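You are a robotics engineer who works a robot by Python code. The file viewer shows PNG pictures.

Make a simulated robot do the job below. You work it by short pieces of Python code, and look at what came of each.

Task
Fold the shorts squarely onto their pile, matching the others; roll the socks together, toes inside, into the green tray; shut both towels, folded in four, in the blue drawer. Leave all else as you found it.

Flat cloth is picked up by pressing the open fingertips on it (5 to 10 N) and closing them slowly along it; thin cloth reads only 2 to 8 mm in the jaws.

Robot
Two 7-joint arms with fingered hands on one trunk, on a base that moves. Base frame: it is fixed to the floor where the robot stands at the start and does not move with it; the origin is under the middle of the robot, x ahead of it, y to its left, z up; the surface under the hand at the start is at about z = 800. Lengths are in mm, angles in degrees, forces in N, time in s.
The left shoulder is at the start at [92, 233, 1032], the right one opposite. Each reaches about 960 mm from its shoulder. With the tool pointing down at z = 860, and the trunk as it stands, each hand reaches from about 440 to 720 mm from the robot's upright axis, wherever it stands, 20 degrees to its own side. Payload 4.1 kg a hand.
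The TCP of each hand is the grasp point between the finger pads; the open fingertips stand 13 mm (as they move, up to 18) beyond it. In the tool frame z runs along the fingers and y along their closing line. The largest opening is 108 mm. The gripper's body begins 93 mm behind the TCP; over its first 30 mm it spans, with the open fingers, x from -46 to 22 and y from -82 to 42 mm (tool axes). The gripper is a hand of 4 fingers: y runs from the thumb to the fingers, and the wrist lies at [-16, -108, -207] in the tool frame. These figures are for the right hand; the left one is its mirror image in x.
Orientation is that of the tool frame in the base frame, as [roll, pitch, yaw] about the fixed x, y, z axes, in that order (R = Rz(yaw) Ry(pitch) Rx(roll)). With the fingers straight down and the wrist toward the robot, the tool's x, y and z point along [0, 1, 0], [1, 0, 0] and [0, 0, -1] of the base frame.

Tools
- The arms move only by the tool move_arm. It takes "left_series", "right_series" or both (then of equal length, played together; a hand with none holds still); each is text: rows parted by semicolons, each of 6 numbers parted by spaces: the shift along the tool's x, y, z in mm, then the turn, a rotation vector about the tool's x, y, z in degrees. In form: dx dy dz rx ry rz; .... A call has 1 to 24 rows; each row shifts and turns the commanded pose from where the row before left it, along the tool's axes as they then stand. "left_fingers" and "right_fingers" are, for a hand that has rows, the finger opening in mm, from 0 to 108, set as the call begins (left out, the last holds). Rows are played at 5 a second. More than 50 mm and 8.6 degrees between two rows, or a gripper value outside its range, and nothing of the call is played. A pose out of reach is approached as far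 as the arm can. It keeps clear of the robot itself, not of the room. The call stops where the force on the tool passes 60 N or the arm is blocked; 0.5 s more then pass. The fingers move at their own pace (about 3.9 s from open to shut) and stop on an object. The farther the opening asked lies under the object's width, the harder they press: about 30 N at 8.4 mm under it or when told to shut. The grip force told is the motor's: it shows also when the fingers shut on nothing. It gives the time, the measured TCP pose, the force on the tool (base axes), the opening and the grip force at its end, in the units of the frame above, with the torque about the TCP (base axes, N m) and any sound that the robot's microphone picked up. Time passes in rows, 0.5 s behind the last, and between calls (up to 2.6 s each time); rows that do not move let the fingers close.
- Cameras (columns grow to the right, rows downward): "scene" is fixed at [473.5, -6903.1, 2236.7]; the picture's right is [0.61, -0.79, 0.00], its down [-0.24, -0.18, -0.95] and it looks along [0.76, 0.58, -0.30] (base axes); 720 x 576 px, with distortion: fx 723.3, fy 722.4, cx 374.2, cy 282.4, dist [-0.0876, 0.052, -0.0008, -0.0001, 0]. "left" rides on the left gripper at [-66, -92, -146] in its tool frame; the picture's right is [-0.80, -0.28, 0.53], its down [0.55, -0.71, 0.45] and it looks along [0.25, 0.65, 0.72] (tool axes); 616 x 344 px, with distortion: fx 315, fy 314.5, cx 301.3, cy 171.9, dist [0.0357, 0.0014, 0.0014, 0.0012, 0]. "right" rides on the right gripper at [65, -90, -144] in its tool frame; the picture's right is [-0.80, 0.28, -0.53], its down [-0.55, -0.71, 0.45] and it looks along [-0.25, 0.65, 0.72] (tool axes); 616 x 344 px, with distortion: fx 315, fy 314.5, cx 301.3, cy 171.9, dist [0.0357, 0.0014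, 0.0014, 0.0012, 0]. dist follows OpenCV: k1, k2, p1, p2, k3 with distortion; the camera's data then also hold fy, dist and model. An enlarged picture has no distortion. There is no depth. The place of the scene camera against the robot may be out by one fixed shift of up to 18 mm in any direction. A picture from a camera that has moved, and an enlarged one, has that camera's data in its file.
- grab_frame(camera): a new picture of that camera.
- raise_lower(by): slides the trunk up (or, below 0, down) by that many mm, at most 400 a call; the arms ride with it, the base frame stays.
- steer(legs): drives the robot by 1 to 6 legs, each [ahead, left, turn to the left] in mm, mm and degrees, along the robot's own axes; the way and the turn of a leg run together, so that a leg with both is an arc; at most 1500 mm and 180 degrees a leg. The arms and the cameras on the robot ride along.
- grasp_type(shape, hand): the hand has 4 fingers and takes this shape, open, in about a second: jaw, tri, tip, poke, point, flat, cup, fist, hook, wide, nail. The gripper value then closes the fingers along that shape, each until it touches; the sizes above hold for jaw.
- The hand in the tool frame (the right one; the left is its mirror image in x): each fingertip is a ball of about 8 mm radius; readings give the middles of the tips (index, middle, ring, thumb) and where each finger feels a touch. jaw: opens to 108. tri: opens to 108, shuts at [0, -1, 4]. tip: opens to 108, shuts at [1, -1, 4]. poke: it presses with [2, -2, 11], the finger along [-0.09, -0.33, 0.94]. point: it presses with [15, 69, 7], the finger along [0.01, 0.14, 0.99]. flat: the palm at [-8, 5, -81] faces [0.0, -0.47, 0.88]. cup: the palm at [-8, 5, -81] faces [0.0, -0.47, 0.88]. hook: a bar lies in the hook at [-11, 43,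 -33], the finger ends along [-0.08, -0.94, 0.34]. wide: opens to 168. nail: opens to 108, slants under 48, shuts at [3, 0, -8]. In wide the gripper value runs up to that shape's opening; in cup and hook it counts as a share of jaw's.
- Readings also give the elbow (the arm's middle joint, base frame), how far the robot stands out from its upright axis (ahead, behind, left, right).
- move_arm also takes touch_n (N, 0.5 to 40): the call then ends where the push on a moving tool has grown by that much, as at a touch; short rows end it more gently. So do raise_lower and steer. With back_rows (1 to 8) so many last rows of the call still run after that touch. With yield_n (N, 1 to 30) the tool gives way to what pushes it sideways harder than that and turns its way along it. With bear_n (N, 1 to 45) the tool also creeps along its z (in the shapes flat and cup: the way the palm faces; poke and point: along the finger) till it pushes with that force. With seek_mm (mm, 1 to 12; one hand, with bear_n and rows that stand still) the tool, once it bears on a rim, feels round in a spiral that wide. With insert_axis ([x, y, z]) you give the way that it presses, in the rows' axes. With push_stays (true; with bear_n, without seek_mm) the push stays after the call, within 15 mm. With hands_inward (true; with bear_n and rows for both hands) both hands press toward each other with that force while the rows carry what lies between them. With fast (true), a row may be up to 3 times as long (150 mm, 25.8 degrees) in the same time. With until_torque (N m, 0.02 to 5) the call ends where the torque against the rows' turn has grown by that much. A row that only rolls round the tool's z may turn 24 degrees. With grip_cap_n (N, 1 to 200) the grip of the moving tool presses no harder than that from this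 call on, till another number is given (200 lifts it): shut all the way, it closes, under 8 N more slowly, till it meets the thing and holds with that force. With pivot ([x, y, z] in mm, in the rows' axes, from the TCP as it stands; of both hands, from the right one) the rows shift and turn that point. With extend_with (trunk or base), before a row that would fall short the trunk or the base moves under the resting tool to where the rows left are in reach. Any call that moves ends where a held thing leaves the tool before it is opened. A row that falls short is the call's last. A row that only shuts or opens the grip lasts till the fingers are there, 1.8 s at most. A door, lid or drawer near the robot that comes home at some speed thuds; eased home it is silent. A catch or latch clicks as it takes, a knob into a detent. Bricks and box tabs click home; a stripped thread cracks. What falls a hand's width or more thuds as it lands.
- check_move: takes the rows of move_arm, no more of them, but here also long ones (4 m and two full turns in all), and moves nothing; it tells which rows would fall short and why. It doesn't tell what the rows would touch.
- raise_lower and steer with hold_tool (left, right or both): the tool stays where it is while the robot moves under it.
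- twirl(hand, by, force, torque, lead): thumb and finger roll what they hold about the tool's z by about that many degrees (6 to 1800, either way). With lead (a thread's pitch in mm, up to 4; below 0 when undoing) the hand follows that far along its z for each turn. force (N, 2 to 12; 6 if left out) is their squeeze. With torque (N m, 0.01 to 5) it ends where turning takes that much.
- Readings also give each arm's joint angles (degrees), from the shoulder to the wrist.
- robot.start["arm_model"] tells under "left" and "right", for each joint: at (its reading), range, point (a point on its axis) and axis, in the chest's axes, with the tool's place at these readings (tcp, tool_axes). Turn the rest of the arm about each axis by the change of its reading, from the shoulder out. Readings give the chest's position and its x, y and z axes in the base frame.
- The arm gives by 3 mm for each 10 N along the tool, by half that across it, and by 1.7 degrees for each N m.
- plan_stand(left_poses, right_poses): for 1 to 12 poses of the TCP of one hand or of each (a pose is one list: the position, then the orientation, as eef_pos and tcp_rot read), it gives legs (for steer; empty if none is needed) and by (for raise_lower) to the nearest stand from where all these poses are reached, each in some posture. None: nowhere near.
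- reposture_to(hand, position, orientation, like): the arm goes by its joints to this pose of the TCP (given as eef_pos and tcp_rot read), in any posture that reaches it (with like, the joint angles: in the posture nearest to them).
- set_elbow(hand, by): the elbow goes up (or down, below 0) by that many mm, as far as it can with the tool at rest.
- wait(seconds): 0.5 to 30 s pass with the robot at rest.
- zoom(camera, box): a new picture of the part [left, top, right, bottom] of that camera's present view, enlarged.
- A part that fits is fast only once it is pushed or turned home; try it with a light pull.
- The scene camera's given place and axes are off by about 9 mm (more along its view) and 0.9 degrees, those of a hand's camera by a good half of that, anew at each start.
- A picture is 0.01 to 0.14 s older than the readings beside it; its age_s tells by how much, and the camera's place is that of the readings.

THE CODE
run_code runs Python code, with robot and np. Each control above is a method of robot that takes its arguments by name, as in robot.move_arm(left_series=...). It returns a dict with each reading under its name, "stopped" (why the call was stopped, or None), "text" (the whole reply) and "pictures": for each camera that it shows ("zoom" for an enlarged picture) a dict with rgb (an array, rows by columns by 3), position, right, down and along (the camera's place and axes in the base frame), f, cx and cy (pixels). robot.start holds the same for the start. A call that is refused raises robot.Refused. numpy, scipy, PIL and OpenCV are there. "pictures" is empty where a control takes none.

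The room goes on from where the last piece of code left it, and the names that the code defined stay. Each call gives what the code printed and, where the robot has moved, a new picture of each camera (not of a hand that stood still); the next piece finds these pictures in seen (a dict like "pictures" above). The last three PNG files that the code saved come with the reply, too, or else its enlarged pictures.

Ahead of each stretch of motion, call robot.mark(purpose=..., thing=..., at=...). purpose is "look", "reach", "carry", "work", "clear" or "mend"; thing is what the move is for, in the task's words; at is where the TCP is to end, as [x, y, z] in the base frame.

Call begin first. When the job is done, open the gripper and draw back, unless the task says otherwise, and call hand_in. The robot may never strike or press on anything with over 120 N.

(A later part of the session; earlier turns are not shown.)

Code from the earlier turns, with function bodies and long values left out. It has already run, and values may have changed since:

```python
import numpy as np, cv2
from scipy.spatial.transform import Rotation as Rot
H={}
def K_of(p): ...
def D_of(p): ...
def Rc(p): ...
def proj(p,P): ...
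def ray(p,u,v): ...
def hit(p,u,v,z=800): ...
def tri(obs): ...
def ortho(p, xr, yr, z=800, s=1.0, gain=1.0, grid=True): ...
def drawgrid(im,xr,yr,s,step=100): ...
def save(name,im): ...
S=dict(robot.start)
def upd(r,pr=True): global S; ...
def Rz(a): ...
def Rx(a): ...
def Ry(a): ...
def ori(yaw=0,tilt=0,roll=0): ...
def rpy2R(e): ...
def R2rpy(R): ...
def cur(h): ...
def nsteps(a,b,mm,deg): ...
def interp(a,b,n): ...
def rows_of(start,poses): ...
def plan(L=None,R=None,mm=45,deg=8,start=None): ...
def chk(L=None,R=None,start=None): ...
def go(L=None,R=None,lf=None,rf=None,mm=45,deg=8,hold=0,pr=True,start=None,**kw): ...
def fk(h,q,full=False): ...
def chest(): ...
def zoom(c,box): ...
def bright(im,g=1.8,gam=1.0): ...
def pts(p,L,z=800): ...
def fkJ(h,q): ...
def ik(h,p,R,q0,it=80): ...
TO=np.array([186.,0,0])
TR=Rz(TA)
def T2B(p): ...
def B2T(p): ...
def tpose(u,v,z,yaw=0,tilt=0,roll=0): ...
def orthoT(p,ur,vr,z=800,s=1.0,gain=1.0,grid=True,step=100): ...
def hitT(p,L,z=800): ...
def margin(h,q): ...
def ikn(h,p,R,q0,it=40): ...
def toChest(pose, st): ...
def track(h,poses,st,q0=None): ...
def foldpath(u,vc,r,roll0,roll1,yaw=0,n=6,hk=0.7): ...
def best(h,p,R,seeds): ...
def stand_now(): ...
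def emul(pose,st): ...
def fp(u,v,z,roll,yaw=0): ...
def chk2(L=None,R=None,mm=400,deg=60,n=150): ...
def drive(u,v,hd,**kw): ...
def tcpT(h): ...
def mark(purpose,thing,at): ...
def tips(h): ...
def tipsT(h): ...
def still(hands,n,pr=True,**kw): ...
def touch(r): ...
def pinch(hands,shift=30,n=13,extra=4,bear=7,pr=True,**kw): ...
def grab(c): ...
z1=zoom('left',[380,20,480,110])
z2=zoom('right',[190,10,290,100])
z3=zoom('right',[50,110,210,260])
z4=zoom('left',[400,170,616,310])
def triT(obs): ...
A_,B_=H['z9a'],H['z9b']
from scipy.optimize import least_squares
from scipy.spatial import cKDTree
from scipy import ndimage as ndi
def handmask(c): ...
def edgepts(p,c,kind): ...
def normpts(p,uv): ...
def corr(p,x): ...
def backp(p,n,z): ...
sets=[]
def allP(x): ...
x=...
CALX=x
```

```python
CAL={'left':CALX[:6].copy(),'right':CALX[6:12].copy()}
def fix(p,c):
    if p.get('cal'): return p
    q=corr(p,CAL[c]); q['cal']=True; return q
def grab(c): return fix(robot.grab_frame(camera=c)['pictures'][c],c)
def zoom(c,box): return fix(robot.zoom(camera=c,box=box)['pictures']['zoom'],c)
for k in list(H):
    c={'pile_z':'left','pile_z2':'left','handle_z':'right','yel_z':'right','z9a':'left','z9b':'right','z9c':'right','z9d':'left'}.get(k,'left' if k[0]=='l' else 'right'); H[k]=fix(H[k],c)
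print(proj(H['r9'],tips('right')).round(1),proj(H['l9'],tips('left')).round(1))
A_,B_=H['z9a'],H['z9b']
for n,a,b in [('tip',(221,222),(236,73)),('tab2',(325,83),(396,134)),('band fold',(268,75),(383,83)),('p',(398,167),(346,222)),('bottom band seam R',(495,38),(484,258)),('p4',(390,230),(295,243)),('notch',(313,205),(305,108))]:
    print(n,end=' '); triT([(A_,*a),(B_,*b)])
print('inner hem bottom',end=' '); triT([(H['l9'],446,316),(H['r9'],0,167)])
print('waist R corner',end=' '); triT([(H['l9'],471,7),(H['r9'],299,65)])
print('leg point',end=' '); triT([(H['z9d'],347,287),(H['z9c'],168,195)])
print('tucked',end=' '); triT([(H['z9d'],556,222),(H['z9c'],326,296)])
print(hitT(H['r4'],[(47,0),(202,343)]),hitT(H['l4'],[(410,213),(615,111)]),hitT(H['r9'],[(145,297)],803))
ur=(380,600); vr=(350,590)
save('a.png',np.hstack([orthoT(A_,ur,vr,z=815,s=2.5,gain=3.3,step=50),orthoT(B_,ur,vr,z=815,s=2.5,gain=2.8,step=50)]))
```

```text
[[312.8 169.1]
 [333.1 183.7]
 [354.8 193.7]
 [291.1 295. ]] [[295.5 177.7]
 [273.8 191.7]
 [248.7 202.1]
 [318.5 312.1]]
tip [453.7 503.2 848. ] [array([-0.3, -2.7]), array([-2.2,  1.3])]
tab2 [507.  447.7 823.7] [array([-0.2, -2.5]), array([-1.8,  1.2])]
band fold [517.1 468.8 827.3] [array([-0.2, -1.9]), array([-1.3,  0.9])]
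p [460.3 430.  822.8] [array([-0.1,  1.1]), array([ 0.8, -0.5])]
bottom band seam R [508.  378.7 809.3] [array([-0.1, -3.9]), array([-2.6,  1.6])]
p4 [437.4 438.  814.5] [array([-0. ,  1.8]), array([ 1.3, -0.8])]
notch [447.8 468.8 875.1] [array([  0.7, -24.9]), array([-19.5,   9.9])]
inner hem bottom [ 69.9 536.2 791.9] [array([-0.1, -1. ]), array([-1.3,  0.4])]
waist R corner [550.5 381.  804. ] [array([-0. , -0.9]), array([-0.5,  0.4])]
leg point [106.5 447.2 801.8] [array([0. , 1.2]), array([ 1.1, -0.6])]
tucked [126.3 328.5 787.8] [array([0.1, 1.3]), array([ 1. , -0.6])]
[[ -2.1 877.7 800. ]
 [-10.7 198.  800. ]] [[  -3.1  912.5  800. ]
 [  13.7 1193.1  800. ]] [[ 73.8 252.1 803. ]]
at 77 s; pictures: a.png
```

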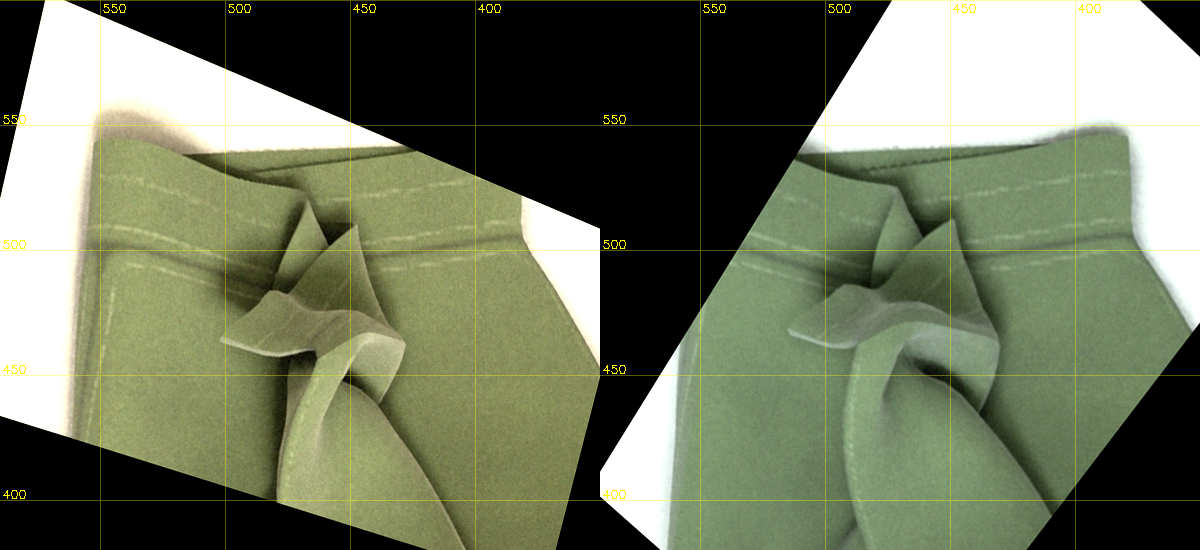

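```python
zl=zoom('left',[360,0,616,330]); zr=zoom('right',[0,0,310,310])
zl1=zoom('left',[400,80,616,240]); zr1=zoom('right',[110,50,290,250])
ur=(90,470); vr=(270,590)
a=orthoT(zl1,ur,vr,z=810,s=1.8,gain=3.6,step=50); b=orthoT(zr1,ur,vr,z=810,s=1.8,gain=3.0,step=50)
save('a.png',np.hstack([a,b]))
print(B2T(zl1['position']),B2T(zr1['position']))
```

```text
[ 269.06450904  533.08475432 1372.77268491] [ 232.25113556  331.36184236 1382.41339406]
at 77 s; pictures: a.png
```

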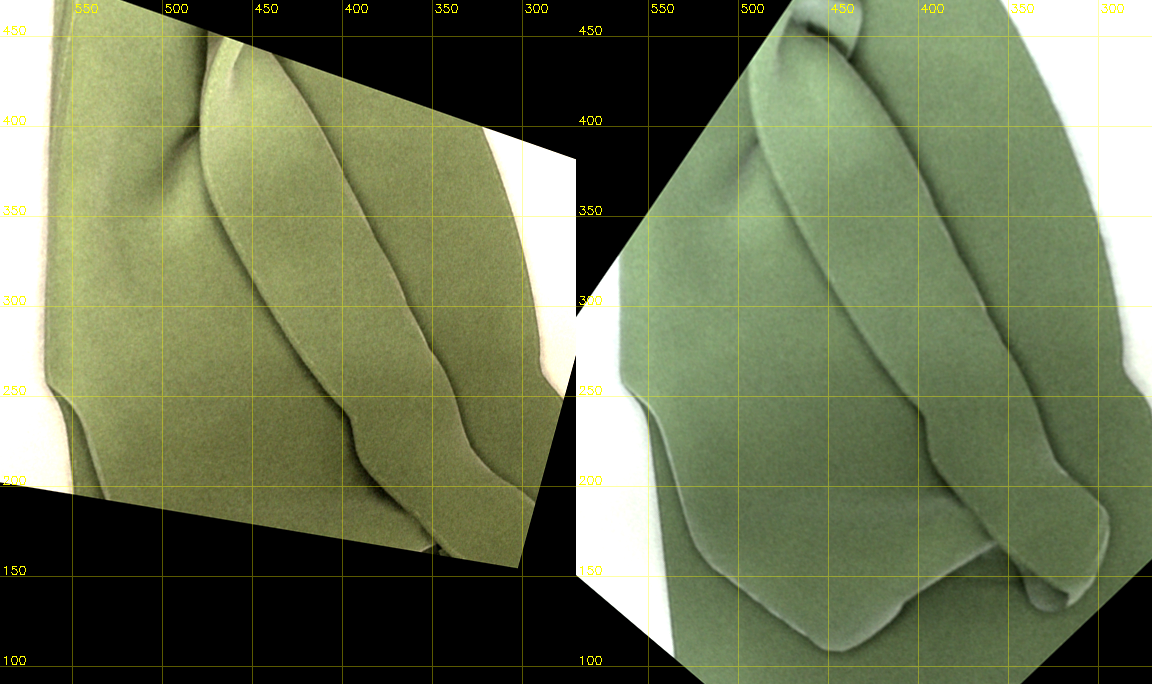

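```python
d=np.array([0.35,-0.937]); p0=np.array([302,505.])
def sw(s,z): return tpose(*(p0+s*d),z,21,-2,0)
R=[tpose(300,420,980,20,-10),sw(-8,850),sw(0,820)]
r=chk2(None,R+[sw(210,820)])
mark('mend','the shorts',sw(115,820)[0])
r=go(None,R,rf=108,mm=[45,45,12],pr=False)
r=go(None,[sw(115,820)],mm=10)
z=zoom('left',[330,0,616,330]); save('a.png',bright(z['rgb'],2.8))
```

```text
4 rows: every row is in reach
t 83.5 stopped None
  left [325.3, 639.3, 1200.2] [-152.2, 0.2, 121.0] F [-0.9, 1.7, -1.3] w 68.9 gf 0.1 J [107.0, 60.6, -83.3, 89.6, -73.8, 89.6, -123.9]
  right [447.8, 454.3, 820.1] [-178.1, 0.2, 122.0] F [0.3, 0.6, 2.4] w 103.9 gf 0.0 J [78.4, 43.2, -94.2, 102.7, -137.4, 60.1, -91.3]
at 84 s; pictures: scene, right, a.png
```

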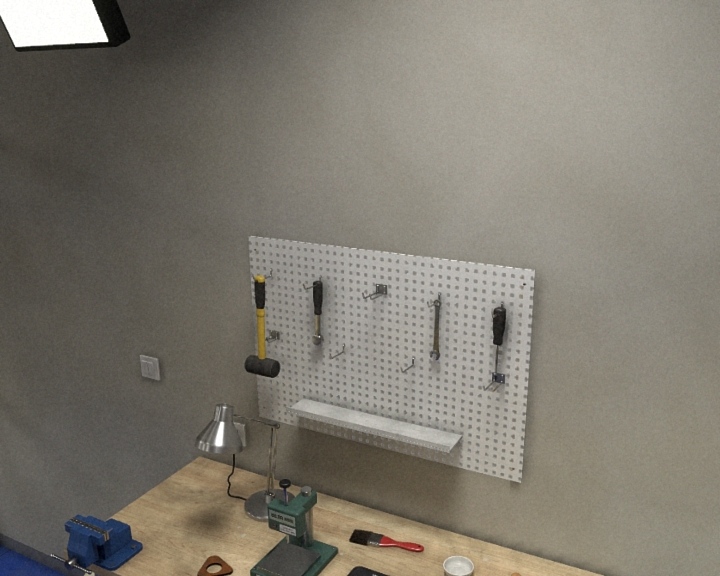

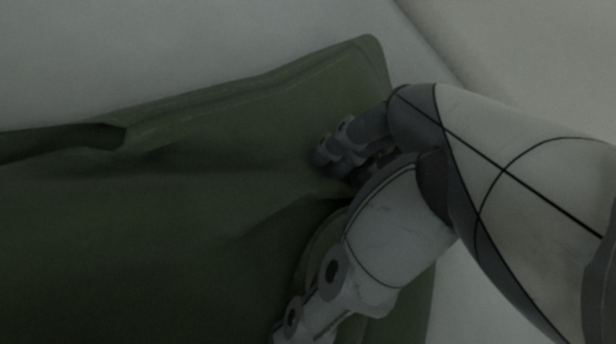

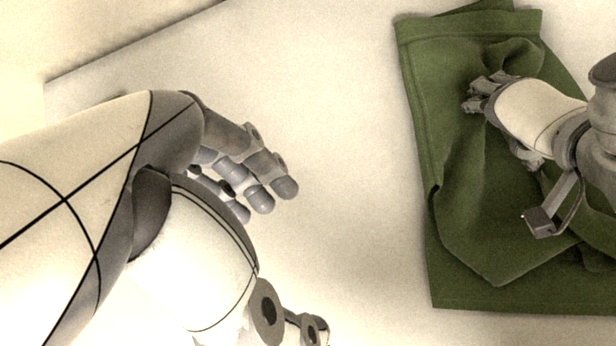

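```python
p=grab('left'); H['l10']=p
ur=(40,620); vr=(250,620)
z=zoom('left',[340,0,616,155]); z2=zoom('left',[340,150,616,330])
a=orthoT(p,ur,vr,z=810,s=1.4,gain=3.2,step=50)
b=orthoT(fix(seen['right'],'right'),ur,vr,z=810,s=1.4,gain=3.2,step=50)
save('a.png',np.hstack([a,b])); save('b.png',bright(z['rgb'],3.2))
print(tipsT('right'))
```

```text
[[397.9 425.4 814.3]
 [405.4 409.  813.3]
 [412.6 392.4 818.8]
 [289.2 366.3 820.6]]
at 84 s; pictures: a.png, b.png
```

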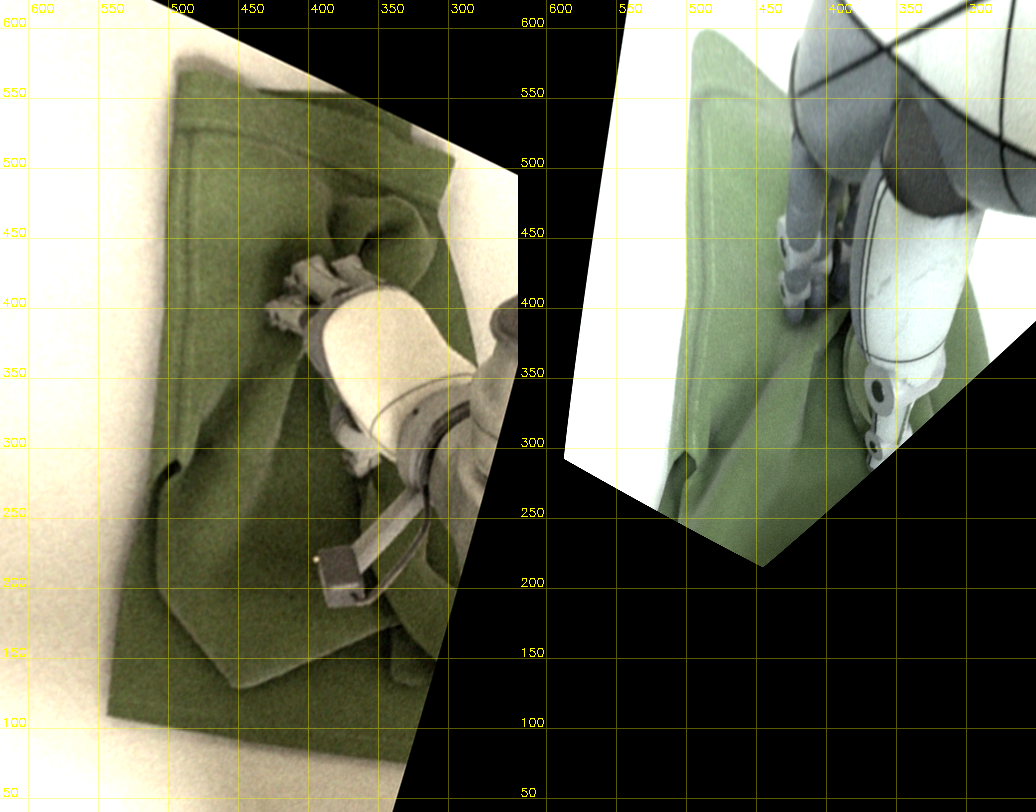

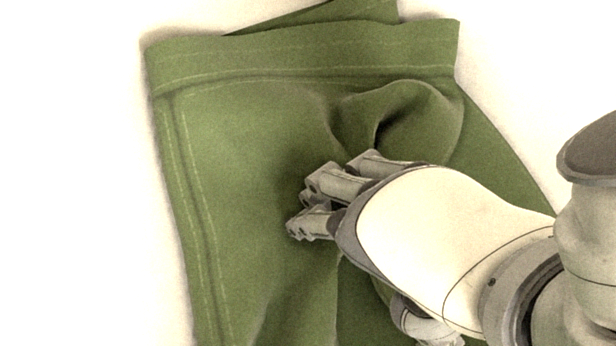

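```python
def sw(s,z,t=2.5): return tpose(*(p0+s*d),z,21,t,0)
mark('mend','the shorts',sw(235,821)[0])
r=go(None,[sw(115,821),sw(235,821)],mm=10,deg=3)
p=grab('left'); H['l11']=p
ur=(40,620); vr=(180,560)
a=orthoT(p,ur,vr,z=810,s=1.4,gain=3.2,step=50)
b=orthoT(grab('right'),ur,vr,z=810,s=1.4,gain=3.2,step=50)
save('a.png',np.hstack([a,b])); print(tipsT('right'))
```

```text
t 87.2 stopped None
  left [325.6, 638.8, 1200.3] [-152.2, 0.2, 121.0] F [-0.8, 1.6, -1.3] w 68.9 gf 0.1 J [106.9, 60.6, -83.3, 89.5, -73.8, 89.6, -123.9]
  right [508.0, 352.7, 820.4] [177.5, -0.3, 122.1] F [-0.2, 2.2, 2.5] w 98.6 gf 0.0 J [75.5, 58.8, -96.9, 107.9, -145.1, 49.7, -92.8]
[[437.8 314.4 819.4]
 [445.4 298.  818.3]
 [452.2 281.4 823.3]
 [332.1 256.6 816.4]]
at 89 s; pictures: scene, right, a.png
```

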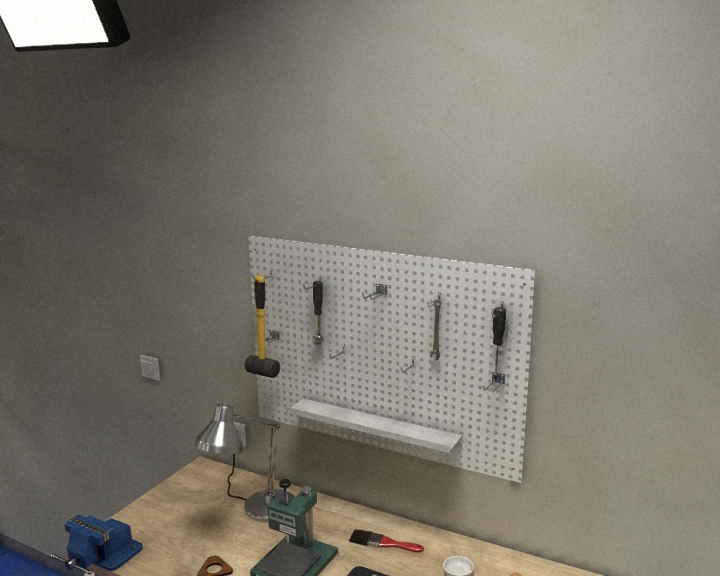

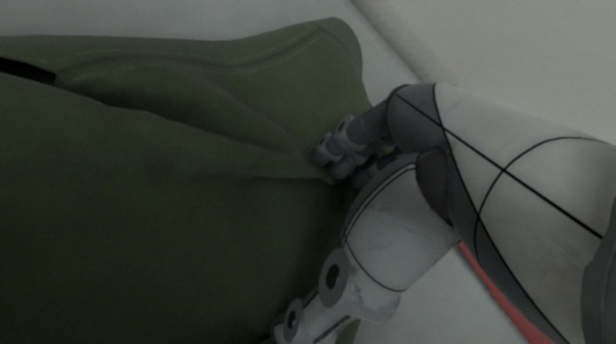

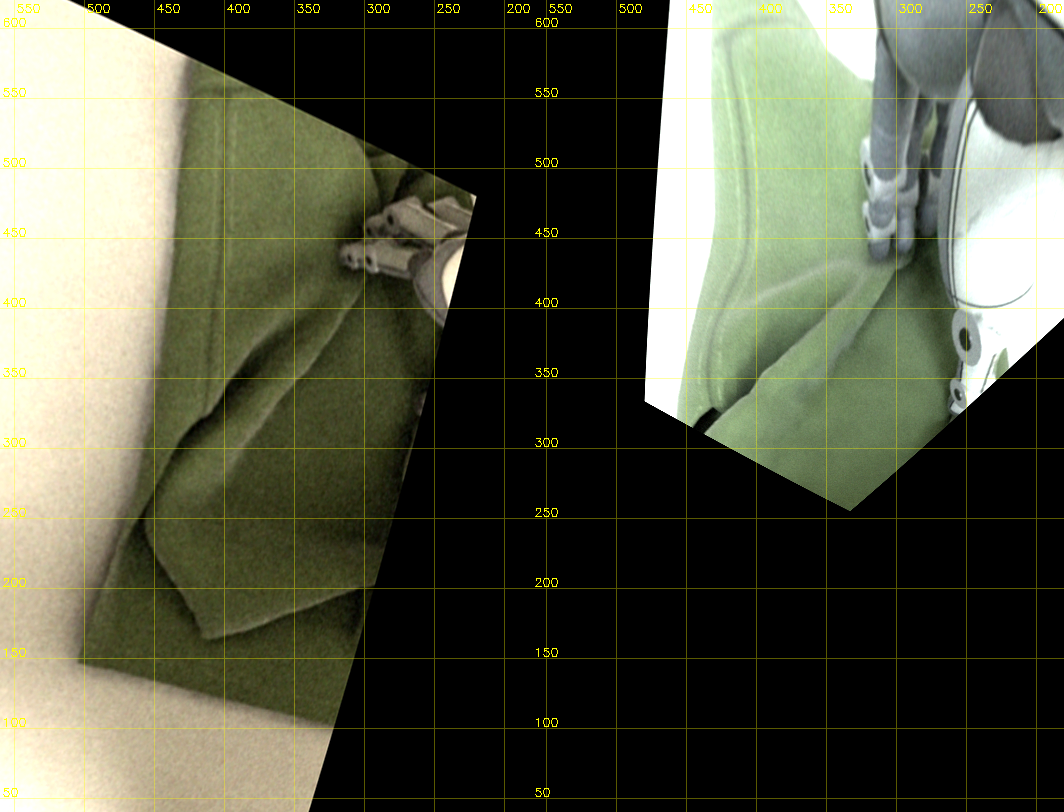

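```python
mark('clear','the shorts',T2B([384,290,900]))
r=go(None,[tpose(380,297,850,21,0),tpose(376,305,900,21,-3)],mm=10)
z=zoom('left',[340,0,616,200]); save('a.png',bright(z['rgb'],3))
```

```text
t 92.0 stopped None
  left [325.8, 638.9, 1200.2] [-152.2, 0.1, 120.9] F [-0.1, 0.8, -1.7] w 68.9 gf 0.0 J [106.9, 60.6, -83.3, 89.7, -73.9, 89.4, -123.8]
  right [497.5, 371.9, 899.3] [-177.2, 0.2, 121.8] F [1.0, -0.5, 0.3] w 104.2 gf 0.1 J [86.4, 59.9, -98.1, 108.3, -126.0, 52.1, -101.8]
at 92 s; pictures: scene, right, a.png
```

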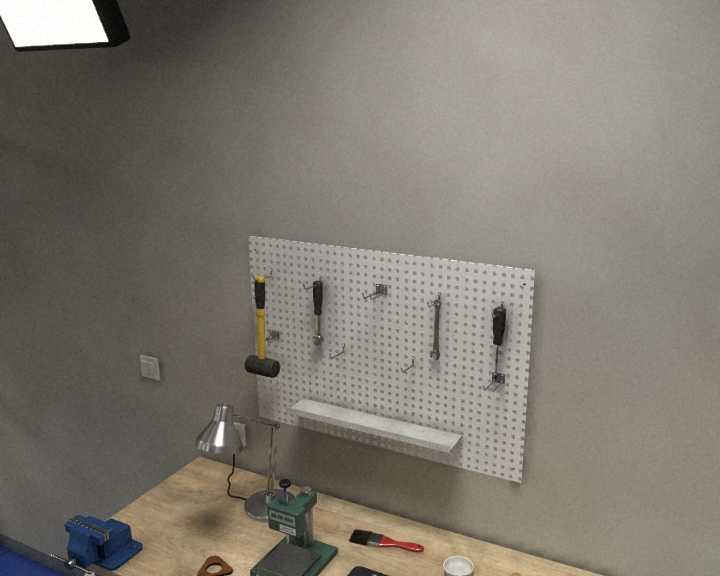

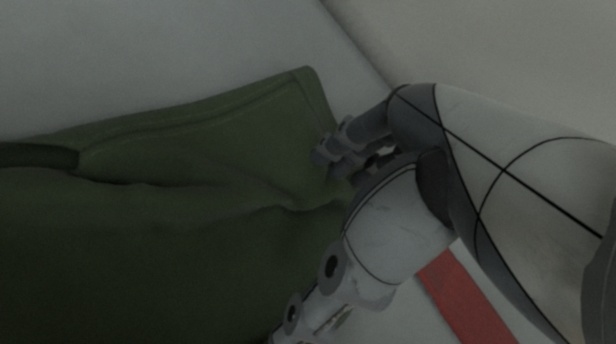

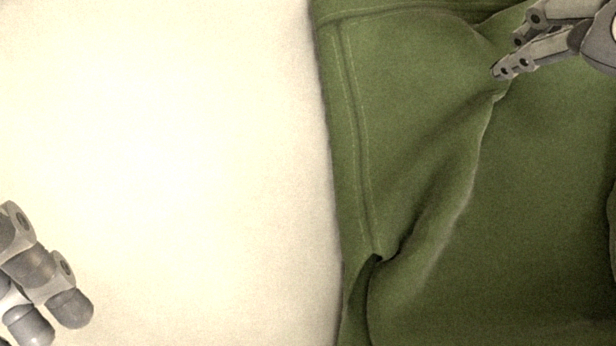

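```python
R=[tpose(300,190,1180,12,-28)]
mark('look','the shorts',R[0][0])
r=go(None,R)
H['r12']=grab('right'); H['l12']=grab('left')
ur=(40,660); vr=(120,560)
save('a.png',np.hstack([orthoT(H['l12'],ur,vr,z=810,s=1.3,gain=3.2,step=50),orthoT(H['r12'],ur,vr,z=810,s=1.3,gain=2.8,step=50)]))
```

```text
t 94.0 stopped None
  left [326.3, 638.7, 1200.1] [-152.2, 0.1, 120.9] F [1.1, 1.7, -2.7] w 68.9 gf 0.0 J [106.7, 60.5, -83.4, 89.6, -74.0, 89.3, -123.9]
  right [445.2, 243.7, 1179.8] [-151.8, -0.3, 113.0] F [0.9, -1.9, 0.1] w 104.2 gf 0.0 J [109.1, 82.4, -92.9, 104.3, -71.6, 84.0, -135.4]
at 94 s; pictures: scene, right, a.png
```

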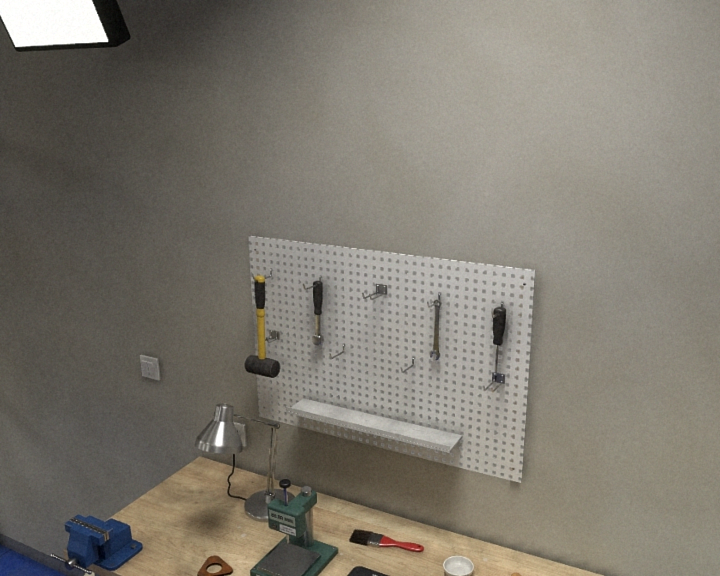

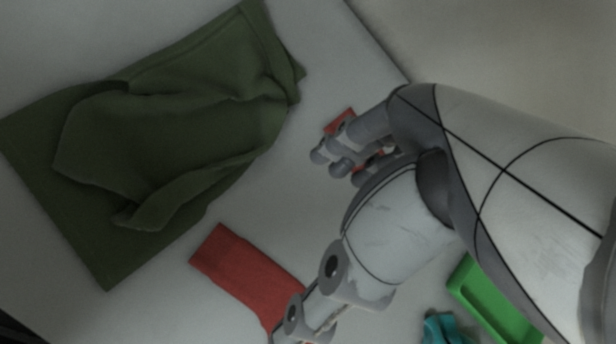

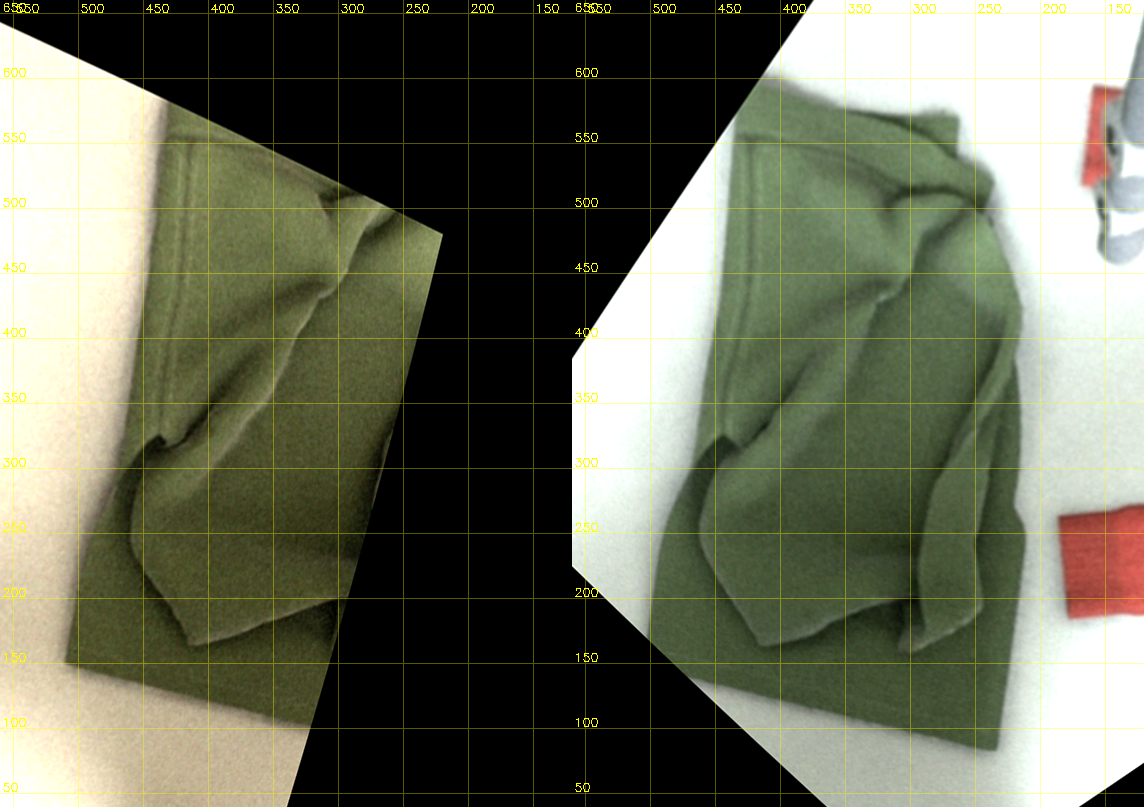

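```python
z=zoom('right',[40,130,200,250]); H['z12r']=z; z2=zoom('left',[480,170,616,270]); H['z12l']=z2
z3=zoom('right',[90,165,190,245]); z4=zoom('right',[200,30,330,150])
save('a.png',np.vstack([bright(z['rgb'],3.2),bright(z3['rgb'],3.2)])); save('b.png',np.vstack([bright(z2['rgb'],4.2),bright(z4['rgb'],3)]))
```

```text
at 94 s; pictures: a.png, b.png
```

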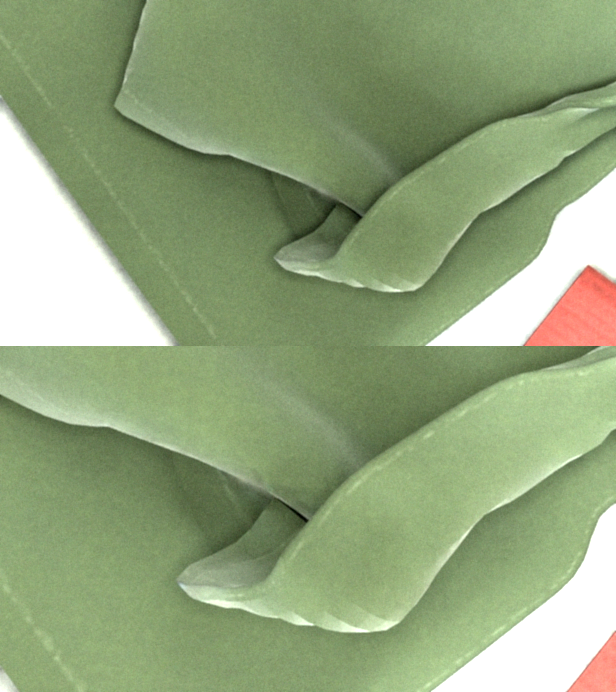

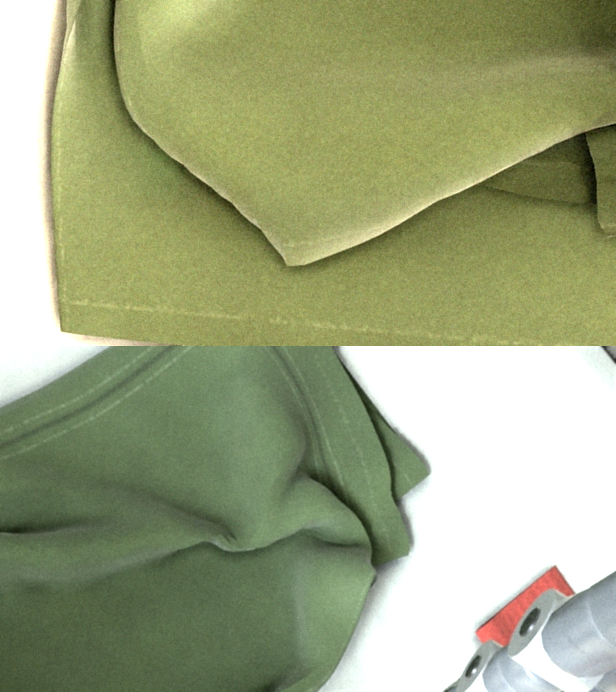

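```python
triT([(H['z12r'],116,103),(H['z12l'],288,265)])
triT([(H['z12r'],276,260),(H['z12l'],610,237)])
print(hitT(H['z12r'],[(276,260),(325,272),(415,290),(340,203),(363,217),(330,256)],815))
print('bottom corners',hitT(H['r12'],[(107,291),(306,72)],803),hitT(H['z12l'],[(62,330)],803))
print('top waist',hitT(z4,[(409,206),(375,218),(430,127),(398,152)],808))
ur=(440,620); vr=(190,400)
a=orthoT(z4,ur,vr,z=808,s=2.6,gain=2.8,step=50)
b=orthoT(z3,(100,280),(200,410),z=812,s=2.6,gain=3.2,step=50)
save('a.png',np.hstack([a,b]))
```

```text
[165.3 415.1 811.7] [array([-1. ,  0.8]), array([-0.4, -1.2])]
[159.1 305.6 815.8] [array([-0.5,  0.4]), array([-0.3, -0.6])]
[[159.2 305.7 815. ]
 [170.2 284.3 815. ]
 [192.6 244.9 815. ]
 [200.5 305.2 815. ]
 [202.9 291.8 815. ]
 [177.6 288.6 815. ]]
bottom corners [[ 82.3 233.6 803. ]
 [576.  266.6 803. ]] [[148.5 509.1 803. ]]
top waist [[522.4 234.6 808. ]
 [499.2 244.3 808. ]
 [571.9 261.8 808. ]
 [542.5 264.3 808. ]]
at 94 s; pictures: a.png
```

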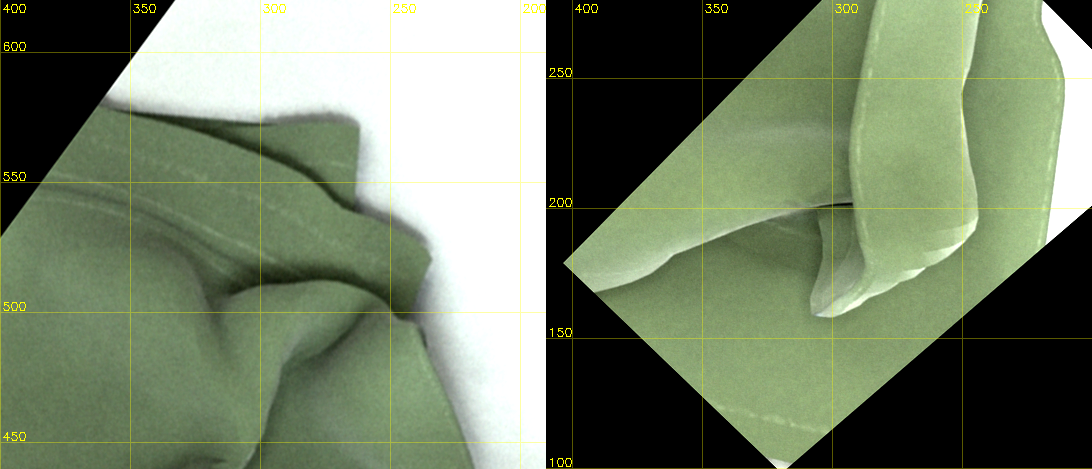

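```python
def fq(u,v,z,roll=0,yaw=0,ax=-12):  # lean about the shorts' long axis
    return (T2B([u,v,z]),TR@Rz(ax)@Rx(roll)@Rz(-ax)@ori(yaw))
Lg=[tpose(172,297,900,58),tpose(172,297,818,58),fq(175,370,990,0,90),fq(205,520,1085,0,120),fq(175,380,960,5,135),fq(145,240,830,15,145)]
Rg=[tpose(523,250,900,-27),tpose(523,250,815,-27),fq(560,320,920,15,-20),fq(590,440,965,30,-12),fq(580,350,900,25,-12),fq(565,278,825,15,-12)]
for st in [stand_now(),(-215,250,15,1221),(-230,220,15,1221)]:
    print(np.round(st),end=''); r=chk2([emul(p,st) for p in Lg],[emul(p,st) for p in Rg],n=170)
```

```text
[-247.  325.   15. 1222.]    7 rows: left hand would fall short: row 7 (row 7: the arm would meet the robot's body; short by 60.0 mm and 5.0 degrees; no clear posture reaches the last pose from here; it does
[-215  250   15 1221]    6 rows: every row is in reach
[-230  220   15 1221]    6 rows: every row is in reach
at 94 s; pictures: scene
```

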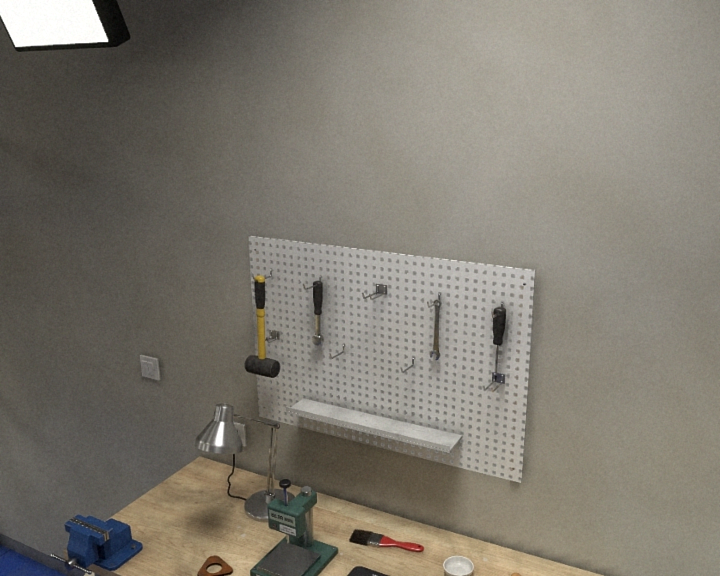

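```python
mark('mend','the shorts',T2B([523,250,850]))
r=drive(-225,235,15)
L=[tpose(172,297,855,58)]; R=[tpose(523,250,850,-27,-4)]
r=chk2(L,R)
if 'every row is in reach' in r['text']:
    r=go(L,R,lf=40,rf=28)
    print(tipsT('left'),tipsT('right'))
def marks(p,P,g=3,col=(255,0,0)):
    im=bright(p['rgb'],g).copy()
    for q in proj(p,P): cv2.drawMarker(im,(int(round(q[0])),int(round(q[1]))),col,cv2.MARKER_CROSS,9,1)
    return im
def landing(h,z):
    t=tips(h).copy(); t[:,2]=z; return t
zl=zoom('left',[230,150,450,344]); zr=zoom('right',[170,150,390,344])
save('a.png',np.vstack([marks(zl,landing('left',812),4),marks(zr,landing('right',810),3)]))
```

```text
drive None [-226.   231.5   14.6 1221.5]
    2 rows: every row is in reach
t 98.3 stopped None
  left [297.2, 324.5, 854.7] [179.7, -0.2, 159.3] F [1.4, 1.1, -1.6] w 39.5 gf 0.0 J [95.3, 6.9, -102.5, 104.5, -107.9, 95.8, -16.9]
  right [651.6, 344.9, 850.7] [-176.0, 0.3, 74.0] F [1.1, -1.1, 1.3] w 27.2 gf 0.1 J [87.5, 36.7, -104.4, 68.9, -111.1, 65.4, -76.9]
[[193.2 315.3 852. ]
 [177.3 325.8 851.2]
 [161.3 336.4 854.9]
 [154.4 274.9 852. ]] [[545.8 247.4 845.2]
 [538.5 231.7 845.7]
 [529.7 215.  849.5]
 [502.7 258.5 849.5]]
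at 98 s; pictures: scene, right, left, a.png
```

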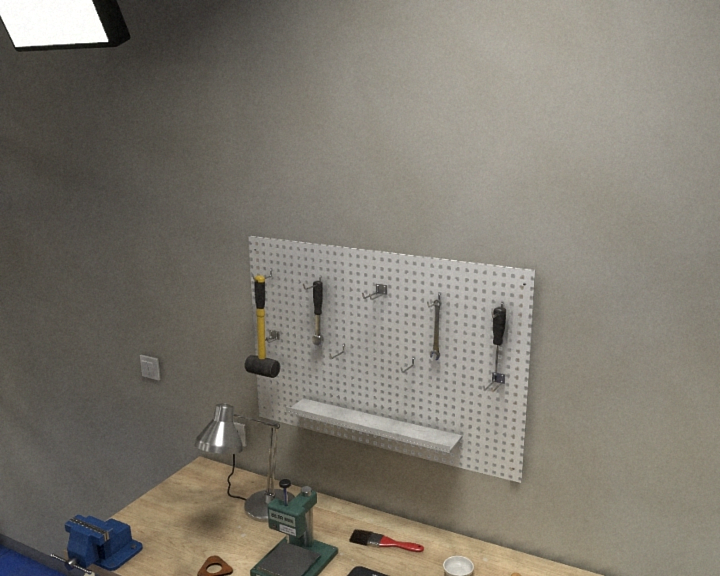

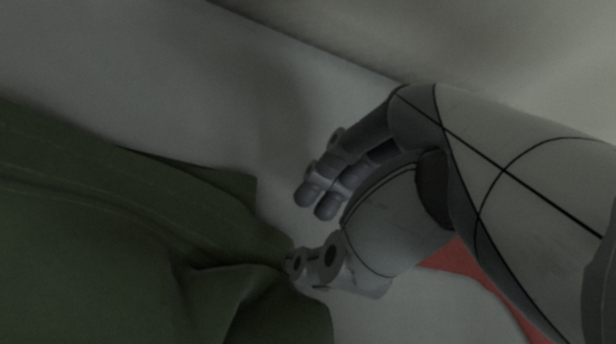

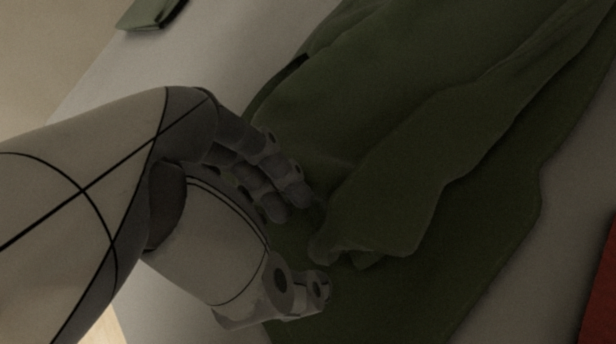

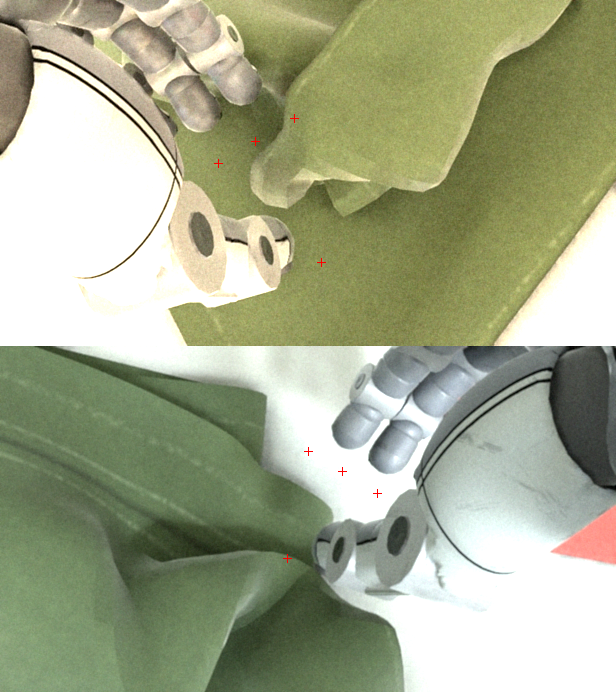

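```python
mark('mend','the shorts',T2B([523,250,815]))
r=go([tpose(177,293,817.5,58)],[tpose(523,250,815,-27,-4)],mm=10,pr=False)
print(tipsT('left'),tipsT('right'),S['left_contact_force'],S['right_contact_force'])
a={'left_series':'; '.join(['0 0 0 0 0 0']*9),'right_series':'; '.join(['0 -2.2 0 0 0 0']*5+['0 0 0 0 0 0']*4)}
r=upd(robot.move_arm(**a,left_fingers=0,right_fingers=0))
r=go([tpose(177,297,850,60)],[tpose(516,258,840,-27,-4)],mm=10)
zl=zoom('left',[200,130,500,344]); zr=zoom('right',[120,130,420,344])
save('a.png',np.vstack([bright(zl['rgb'],4),bright(zr['rgb'],3)]))
```

```text
[[199.4 312.1 813.3]
 [185.  321.5 814. ]
 [169.2 332.2 817.6]
 [161.6 270.8 815.1]] [[546.9 247.7 811.3]
 [539.6 232.  811.6]
 [530.8 215.2 815.3]
 [503.8 258.7 815.6]] [1.2, 0.1, 2.0] [2.3, -1.4, 6.0]
t 102.6 stopped None
  left [305.7, 321.6, 817.7] [-179.9, 0.1, 158.7] F [0.7, 0.4, 0.4] w 0.0 gf 30.0 J [92.3, 4.8, -105.3, 100.3, -111.3, 93.3, -17.9]
  right [642.4, 347.8, 816.5] [-176.1, 0.0, 74.0] F [1.3, -1.1, 4.4] w 0.0 gf 29.8 J [85.0, 34.4, -105.1, 67.8, -113.4, 64.0, -74.0]
t 104.2 stopped None
  left [303.3, 325.6, 850.0] [-179.9, 0.1, 160.9] F [-0.3, 0.9, -1.7] w 0.0 gf 29.9 J [94.8, 7.0, -102.7, 103.0, -107.8, 95.3, -16.8]
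  right [642.2, 351.7, 838.3] [-176.1, 0.0, 73.9] F [1.4, -0.4, 0.7] w 0.0 gf 24.2 J [86.8, 35.4, -104.5, 69.2, -112.3, 65.4, -74.6]
at 104 s; pictures: scene, right, left, a.png
```

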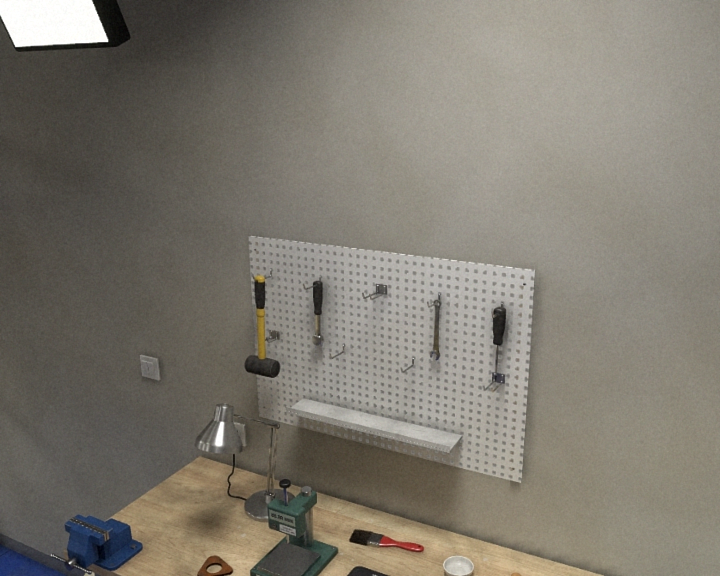

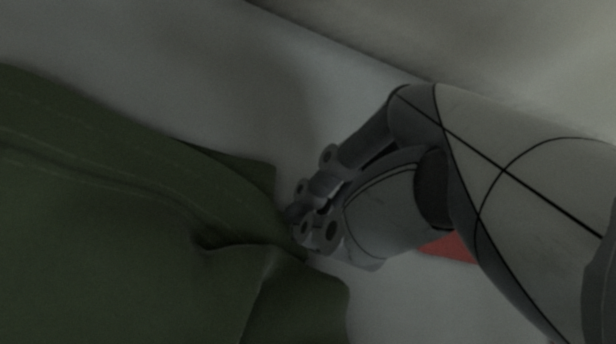

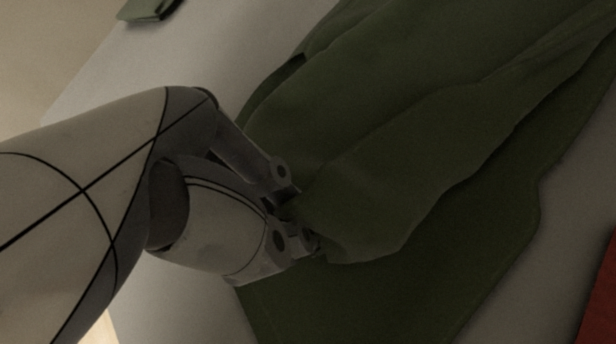

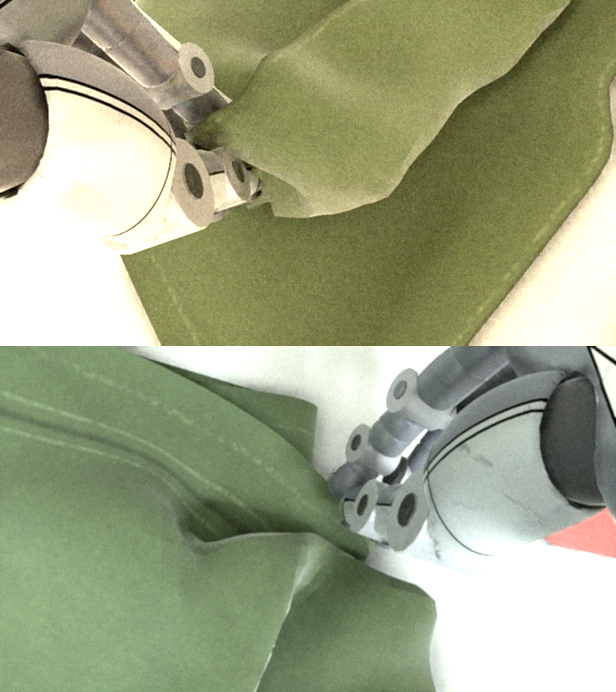

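```python
for zz in(820,828,836): print(zz,hitT(zr,[(305,187),(200,199),(365,213),(290,255)],zz).tolist())
print(hitT(zr,[(365,213),(316,57),(435,255),(313,125)],805))
print(hitT(H['r12'],[(272,95),(250,99)],828))
z4b=z4
triT([(zr,305,187),(z4,325,178)])
```

```text
820 [[505.3, 277.1, 820.0], [499.8, 316.0, 820.0], [496.0, 251.6, 820.0], [481.2, 283.9, 820.0]]
828 [[503.3, 280.9, 828.0], [498.1, 318.1, 828.0], [494.5, 256.6, 828.0], [480.4, 287.4, 828.0]]
836 [[501.4, 284.8, 836.0], [496.5, 320.1, 836.0], [492.9, 261.6, 836.0], [479.5, 291.0, 836.0]]
[[498.8 242.2 805. ]
 [569.7 261.7 805. ]
 [480.9 207.5 805. ]
 [536.  264.9 805. ]]
[[482.1 277.7 828. ]
 [447.2 298.1 828. ]]
[496.8 281.  820. ] [array([-8.7, 22.9]), array([12.3, -6.5])]
at 104 s; pictures: none, as the robot has not moved
```

```python
mark('mend','the shorts',T2B([498,275,818]))
r=go(None,[tpose(498,275,848,-10),tpose(498,275,818.5,-10)],rf=42,mm=[5,10],pr=False)
print(tipsT('right'),S['right_contact_force'])
r=still(['right'],9,right_fingers=0)
r=go(None,[tpose(500,280,850,-10)],mm=10)
zr=zoom('right',[120,130,420,344])
save('a.png',bright(zr['rgb'],3))
```

```text
[[528.8 277.9 815.1]
 [525.7 260.  814.4]
 [522.6 242.2 817.8]
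 [469.6 278.7 816.2]] [0.7, 0.2, 2.5]
t 111.1 stopped None
  left [303.0, 325.5, 849.9] [-179.9, 0.0, 160.9] F [-0.3, 0.9, -1.7] w 0.0 gf 29.4 J [94.7, 7.0, -102.7, 102.9, -107.8, 95.3, -16.9]
  right [622.5, 365.3, 821.2] [-179.9, -0.3, 90.9] F [-0.1, -1.0, 6.1] w 0.0 gf 29.4 J [86.9, 35.8, -106.9, 76.7, -122.4, 57.8, -76.9]
t 112.9 stopped None
  left [303.2, 325.6, 849.8] [-179.9, 0.0, 160.9] F [0.2, 0.6, -1.6] w 0.0 gf 30.6 J [94.7, 7.0, -102.7, 103.0, -107.8, 95.3, -16.8]
  right [622.9, 371.0, 848.4] [-180.0, 0.1, 91.4] F [2.2, -1.0, 1.3] w 0.0 gf 30.6 J [89.3, 36.8, -106.2, 78.2, -120.4, 59.4, -78.6]
at 113 s; pictures: scene, right, a.png
```

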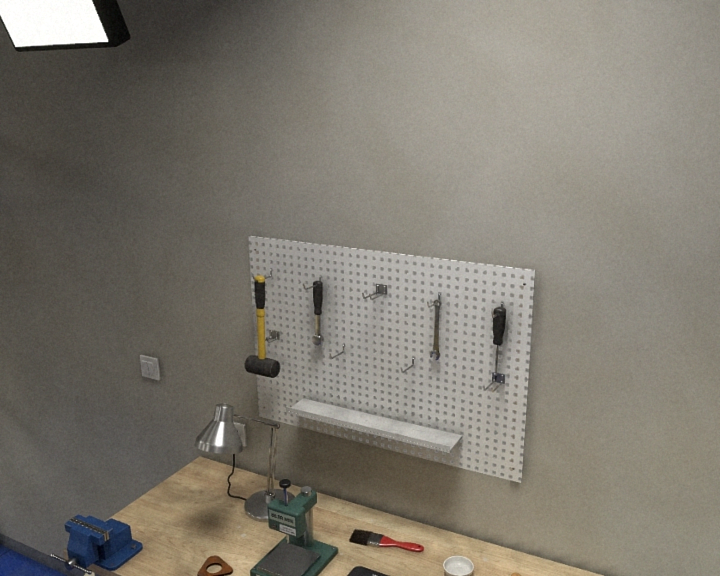

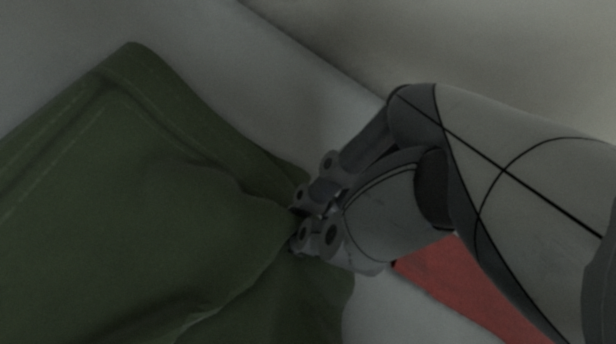

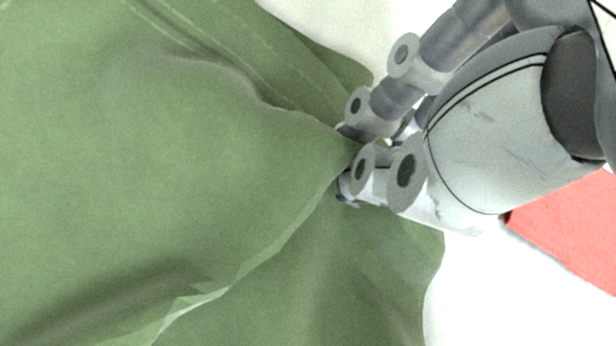

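```python
Lb=[fq(165,335,960,0,75),fq(178,440,1060,0,95),fq(196,540,1092,0,115),fq(203,580,1068,0,120)]
Rb=[fq(512,315,910,5,-12),fq(528,385,965,12,-12),fq(545,462,985,18,-12),fq(552,497,960,20,-12)]
r=chk2(Lb,Rb)
if 'every row is in reach' in r['text']:
    mark('mend','the shorts',Lb[-1][0])
    r=go(Lb,Rb,mm=22,deg=5)
```

```text
4 rows: every row is in reach
t 118.4 stopped None
  left [272.8, 608.0, 1068.4] [179.8, 0.2, -138.7] F [0.7, 0.2, -1.4] w 0.0 gf 30.3 J [113.7, 53.5, -112.4, 105.0, -73.9, 99.0, -12.6]
  right [634.0, 593.8, 960.5] [179.7, -20.1, 88.7] F [0.5, 0.1, 0.5] w 0.0 gf 30.1 J [93.5, 19.5, -94.3, 49.8, -111.6, 52.9, -82.8]
at 119 s; pictures: scene, right, left
```

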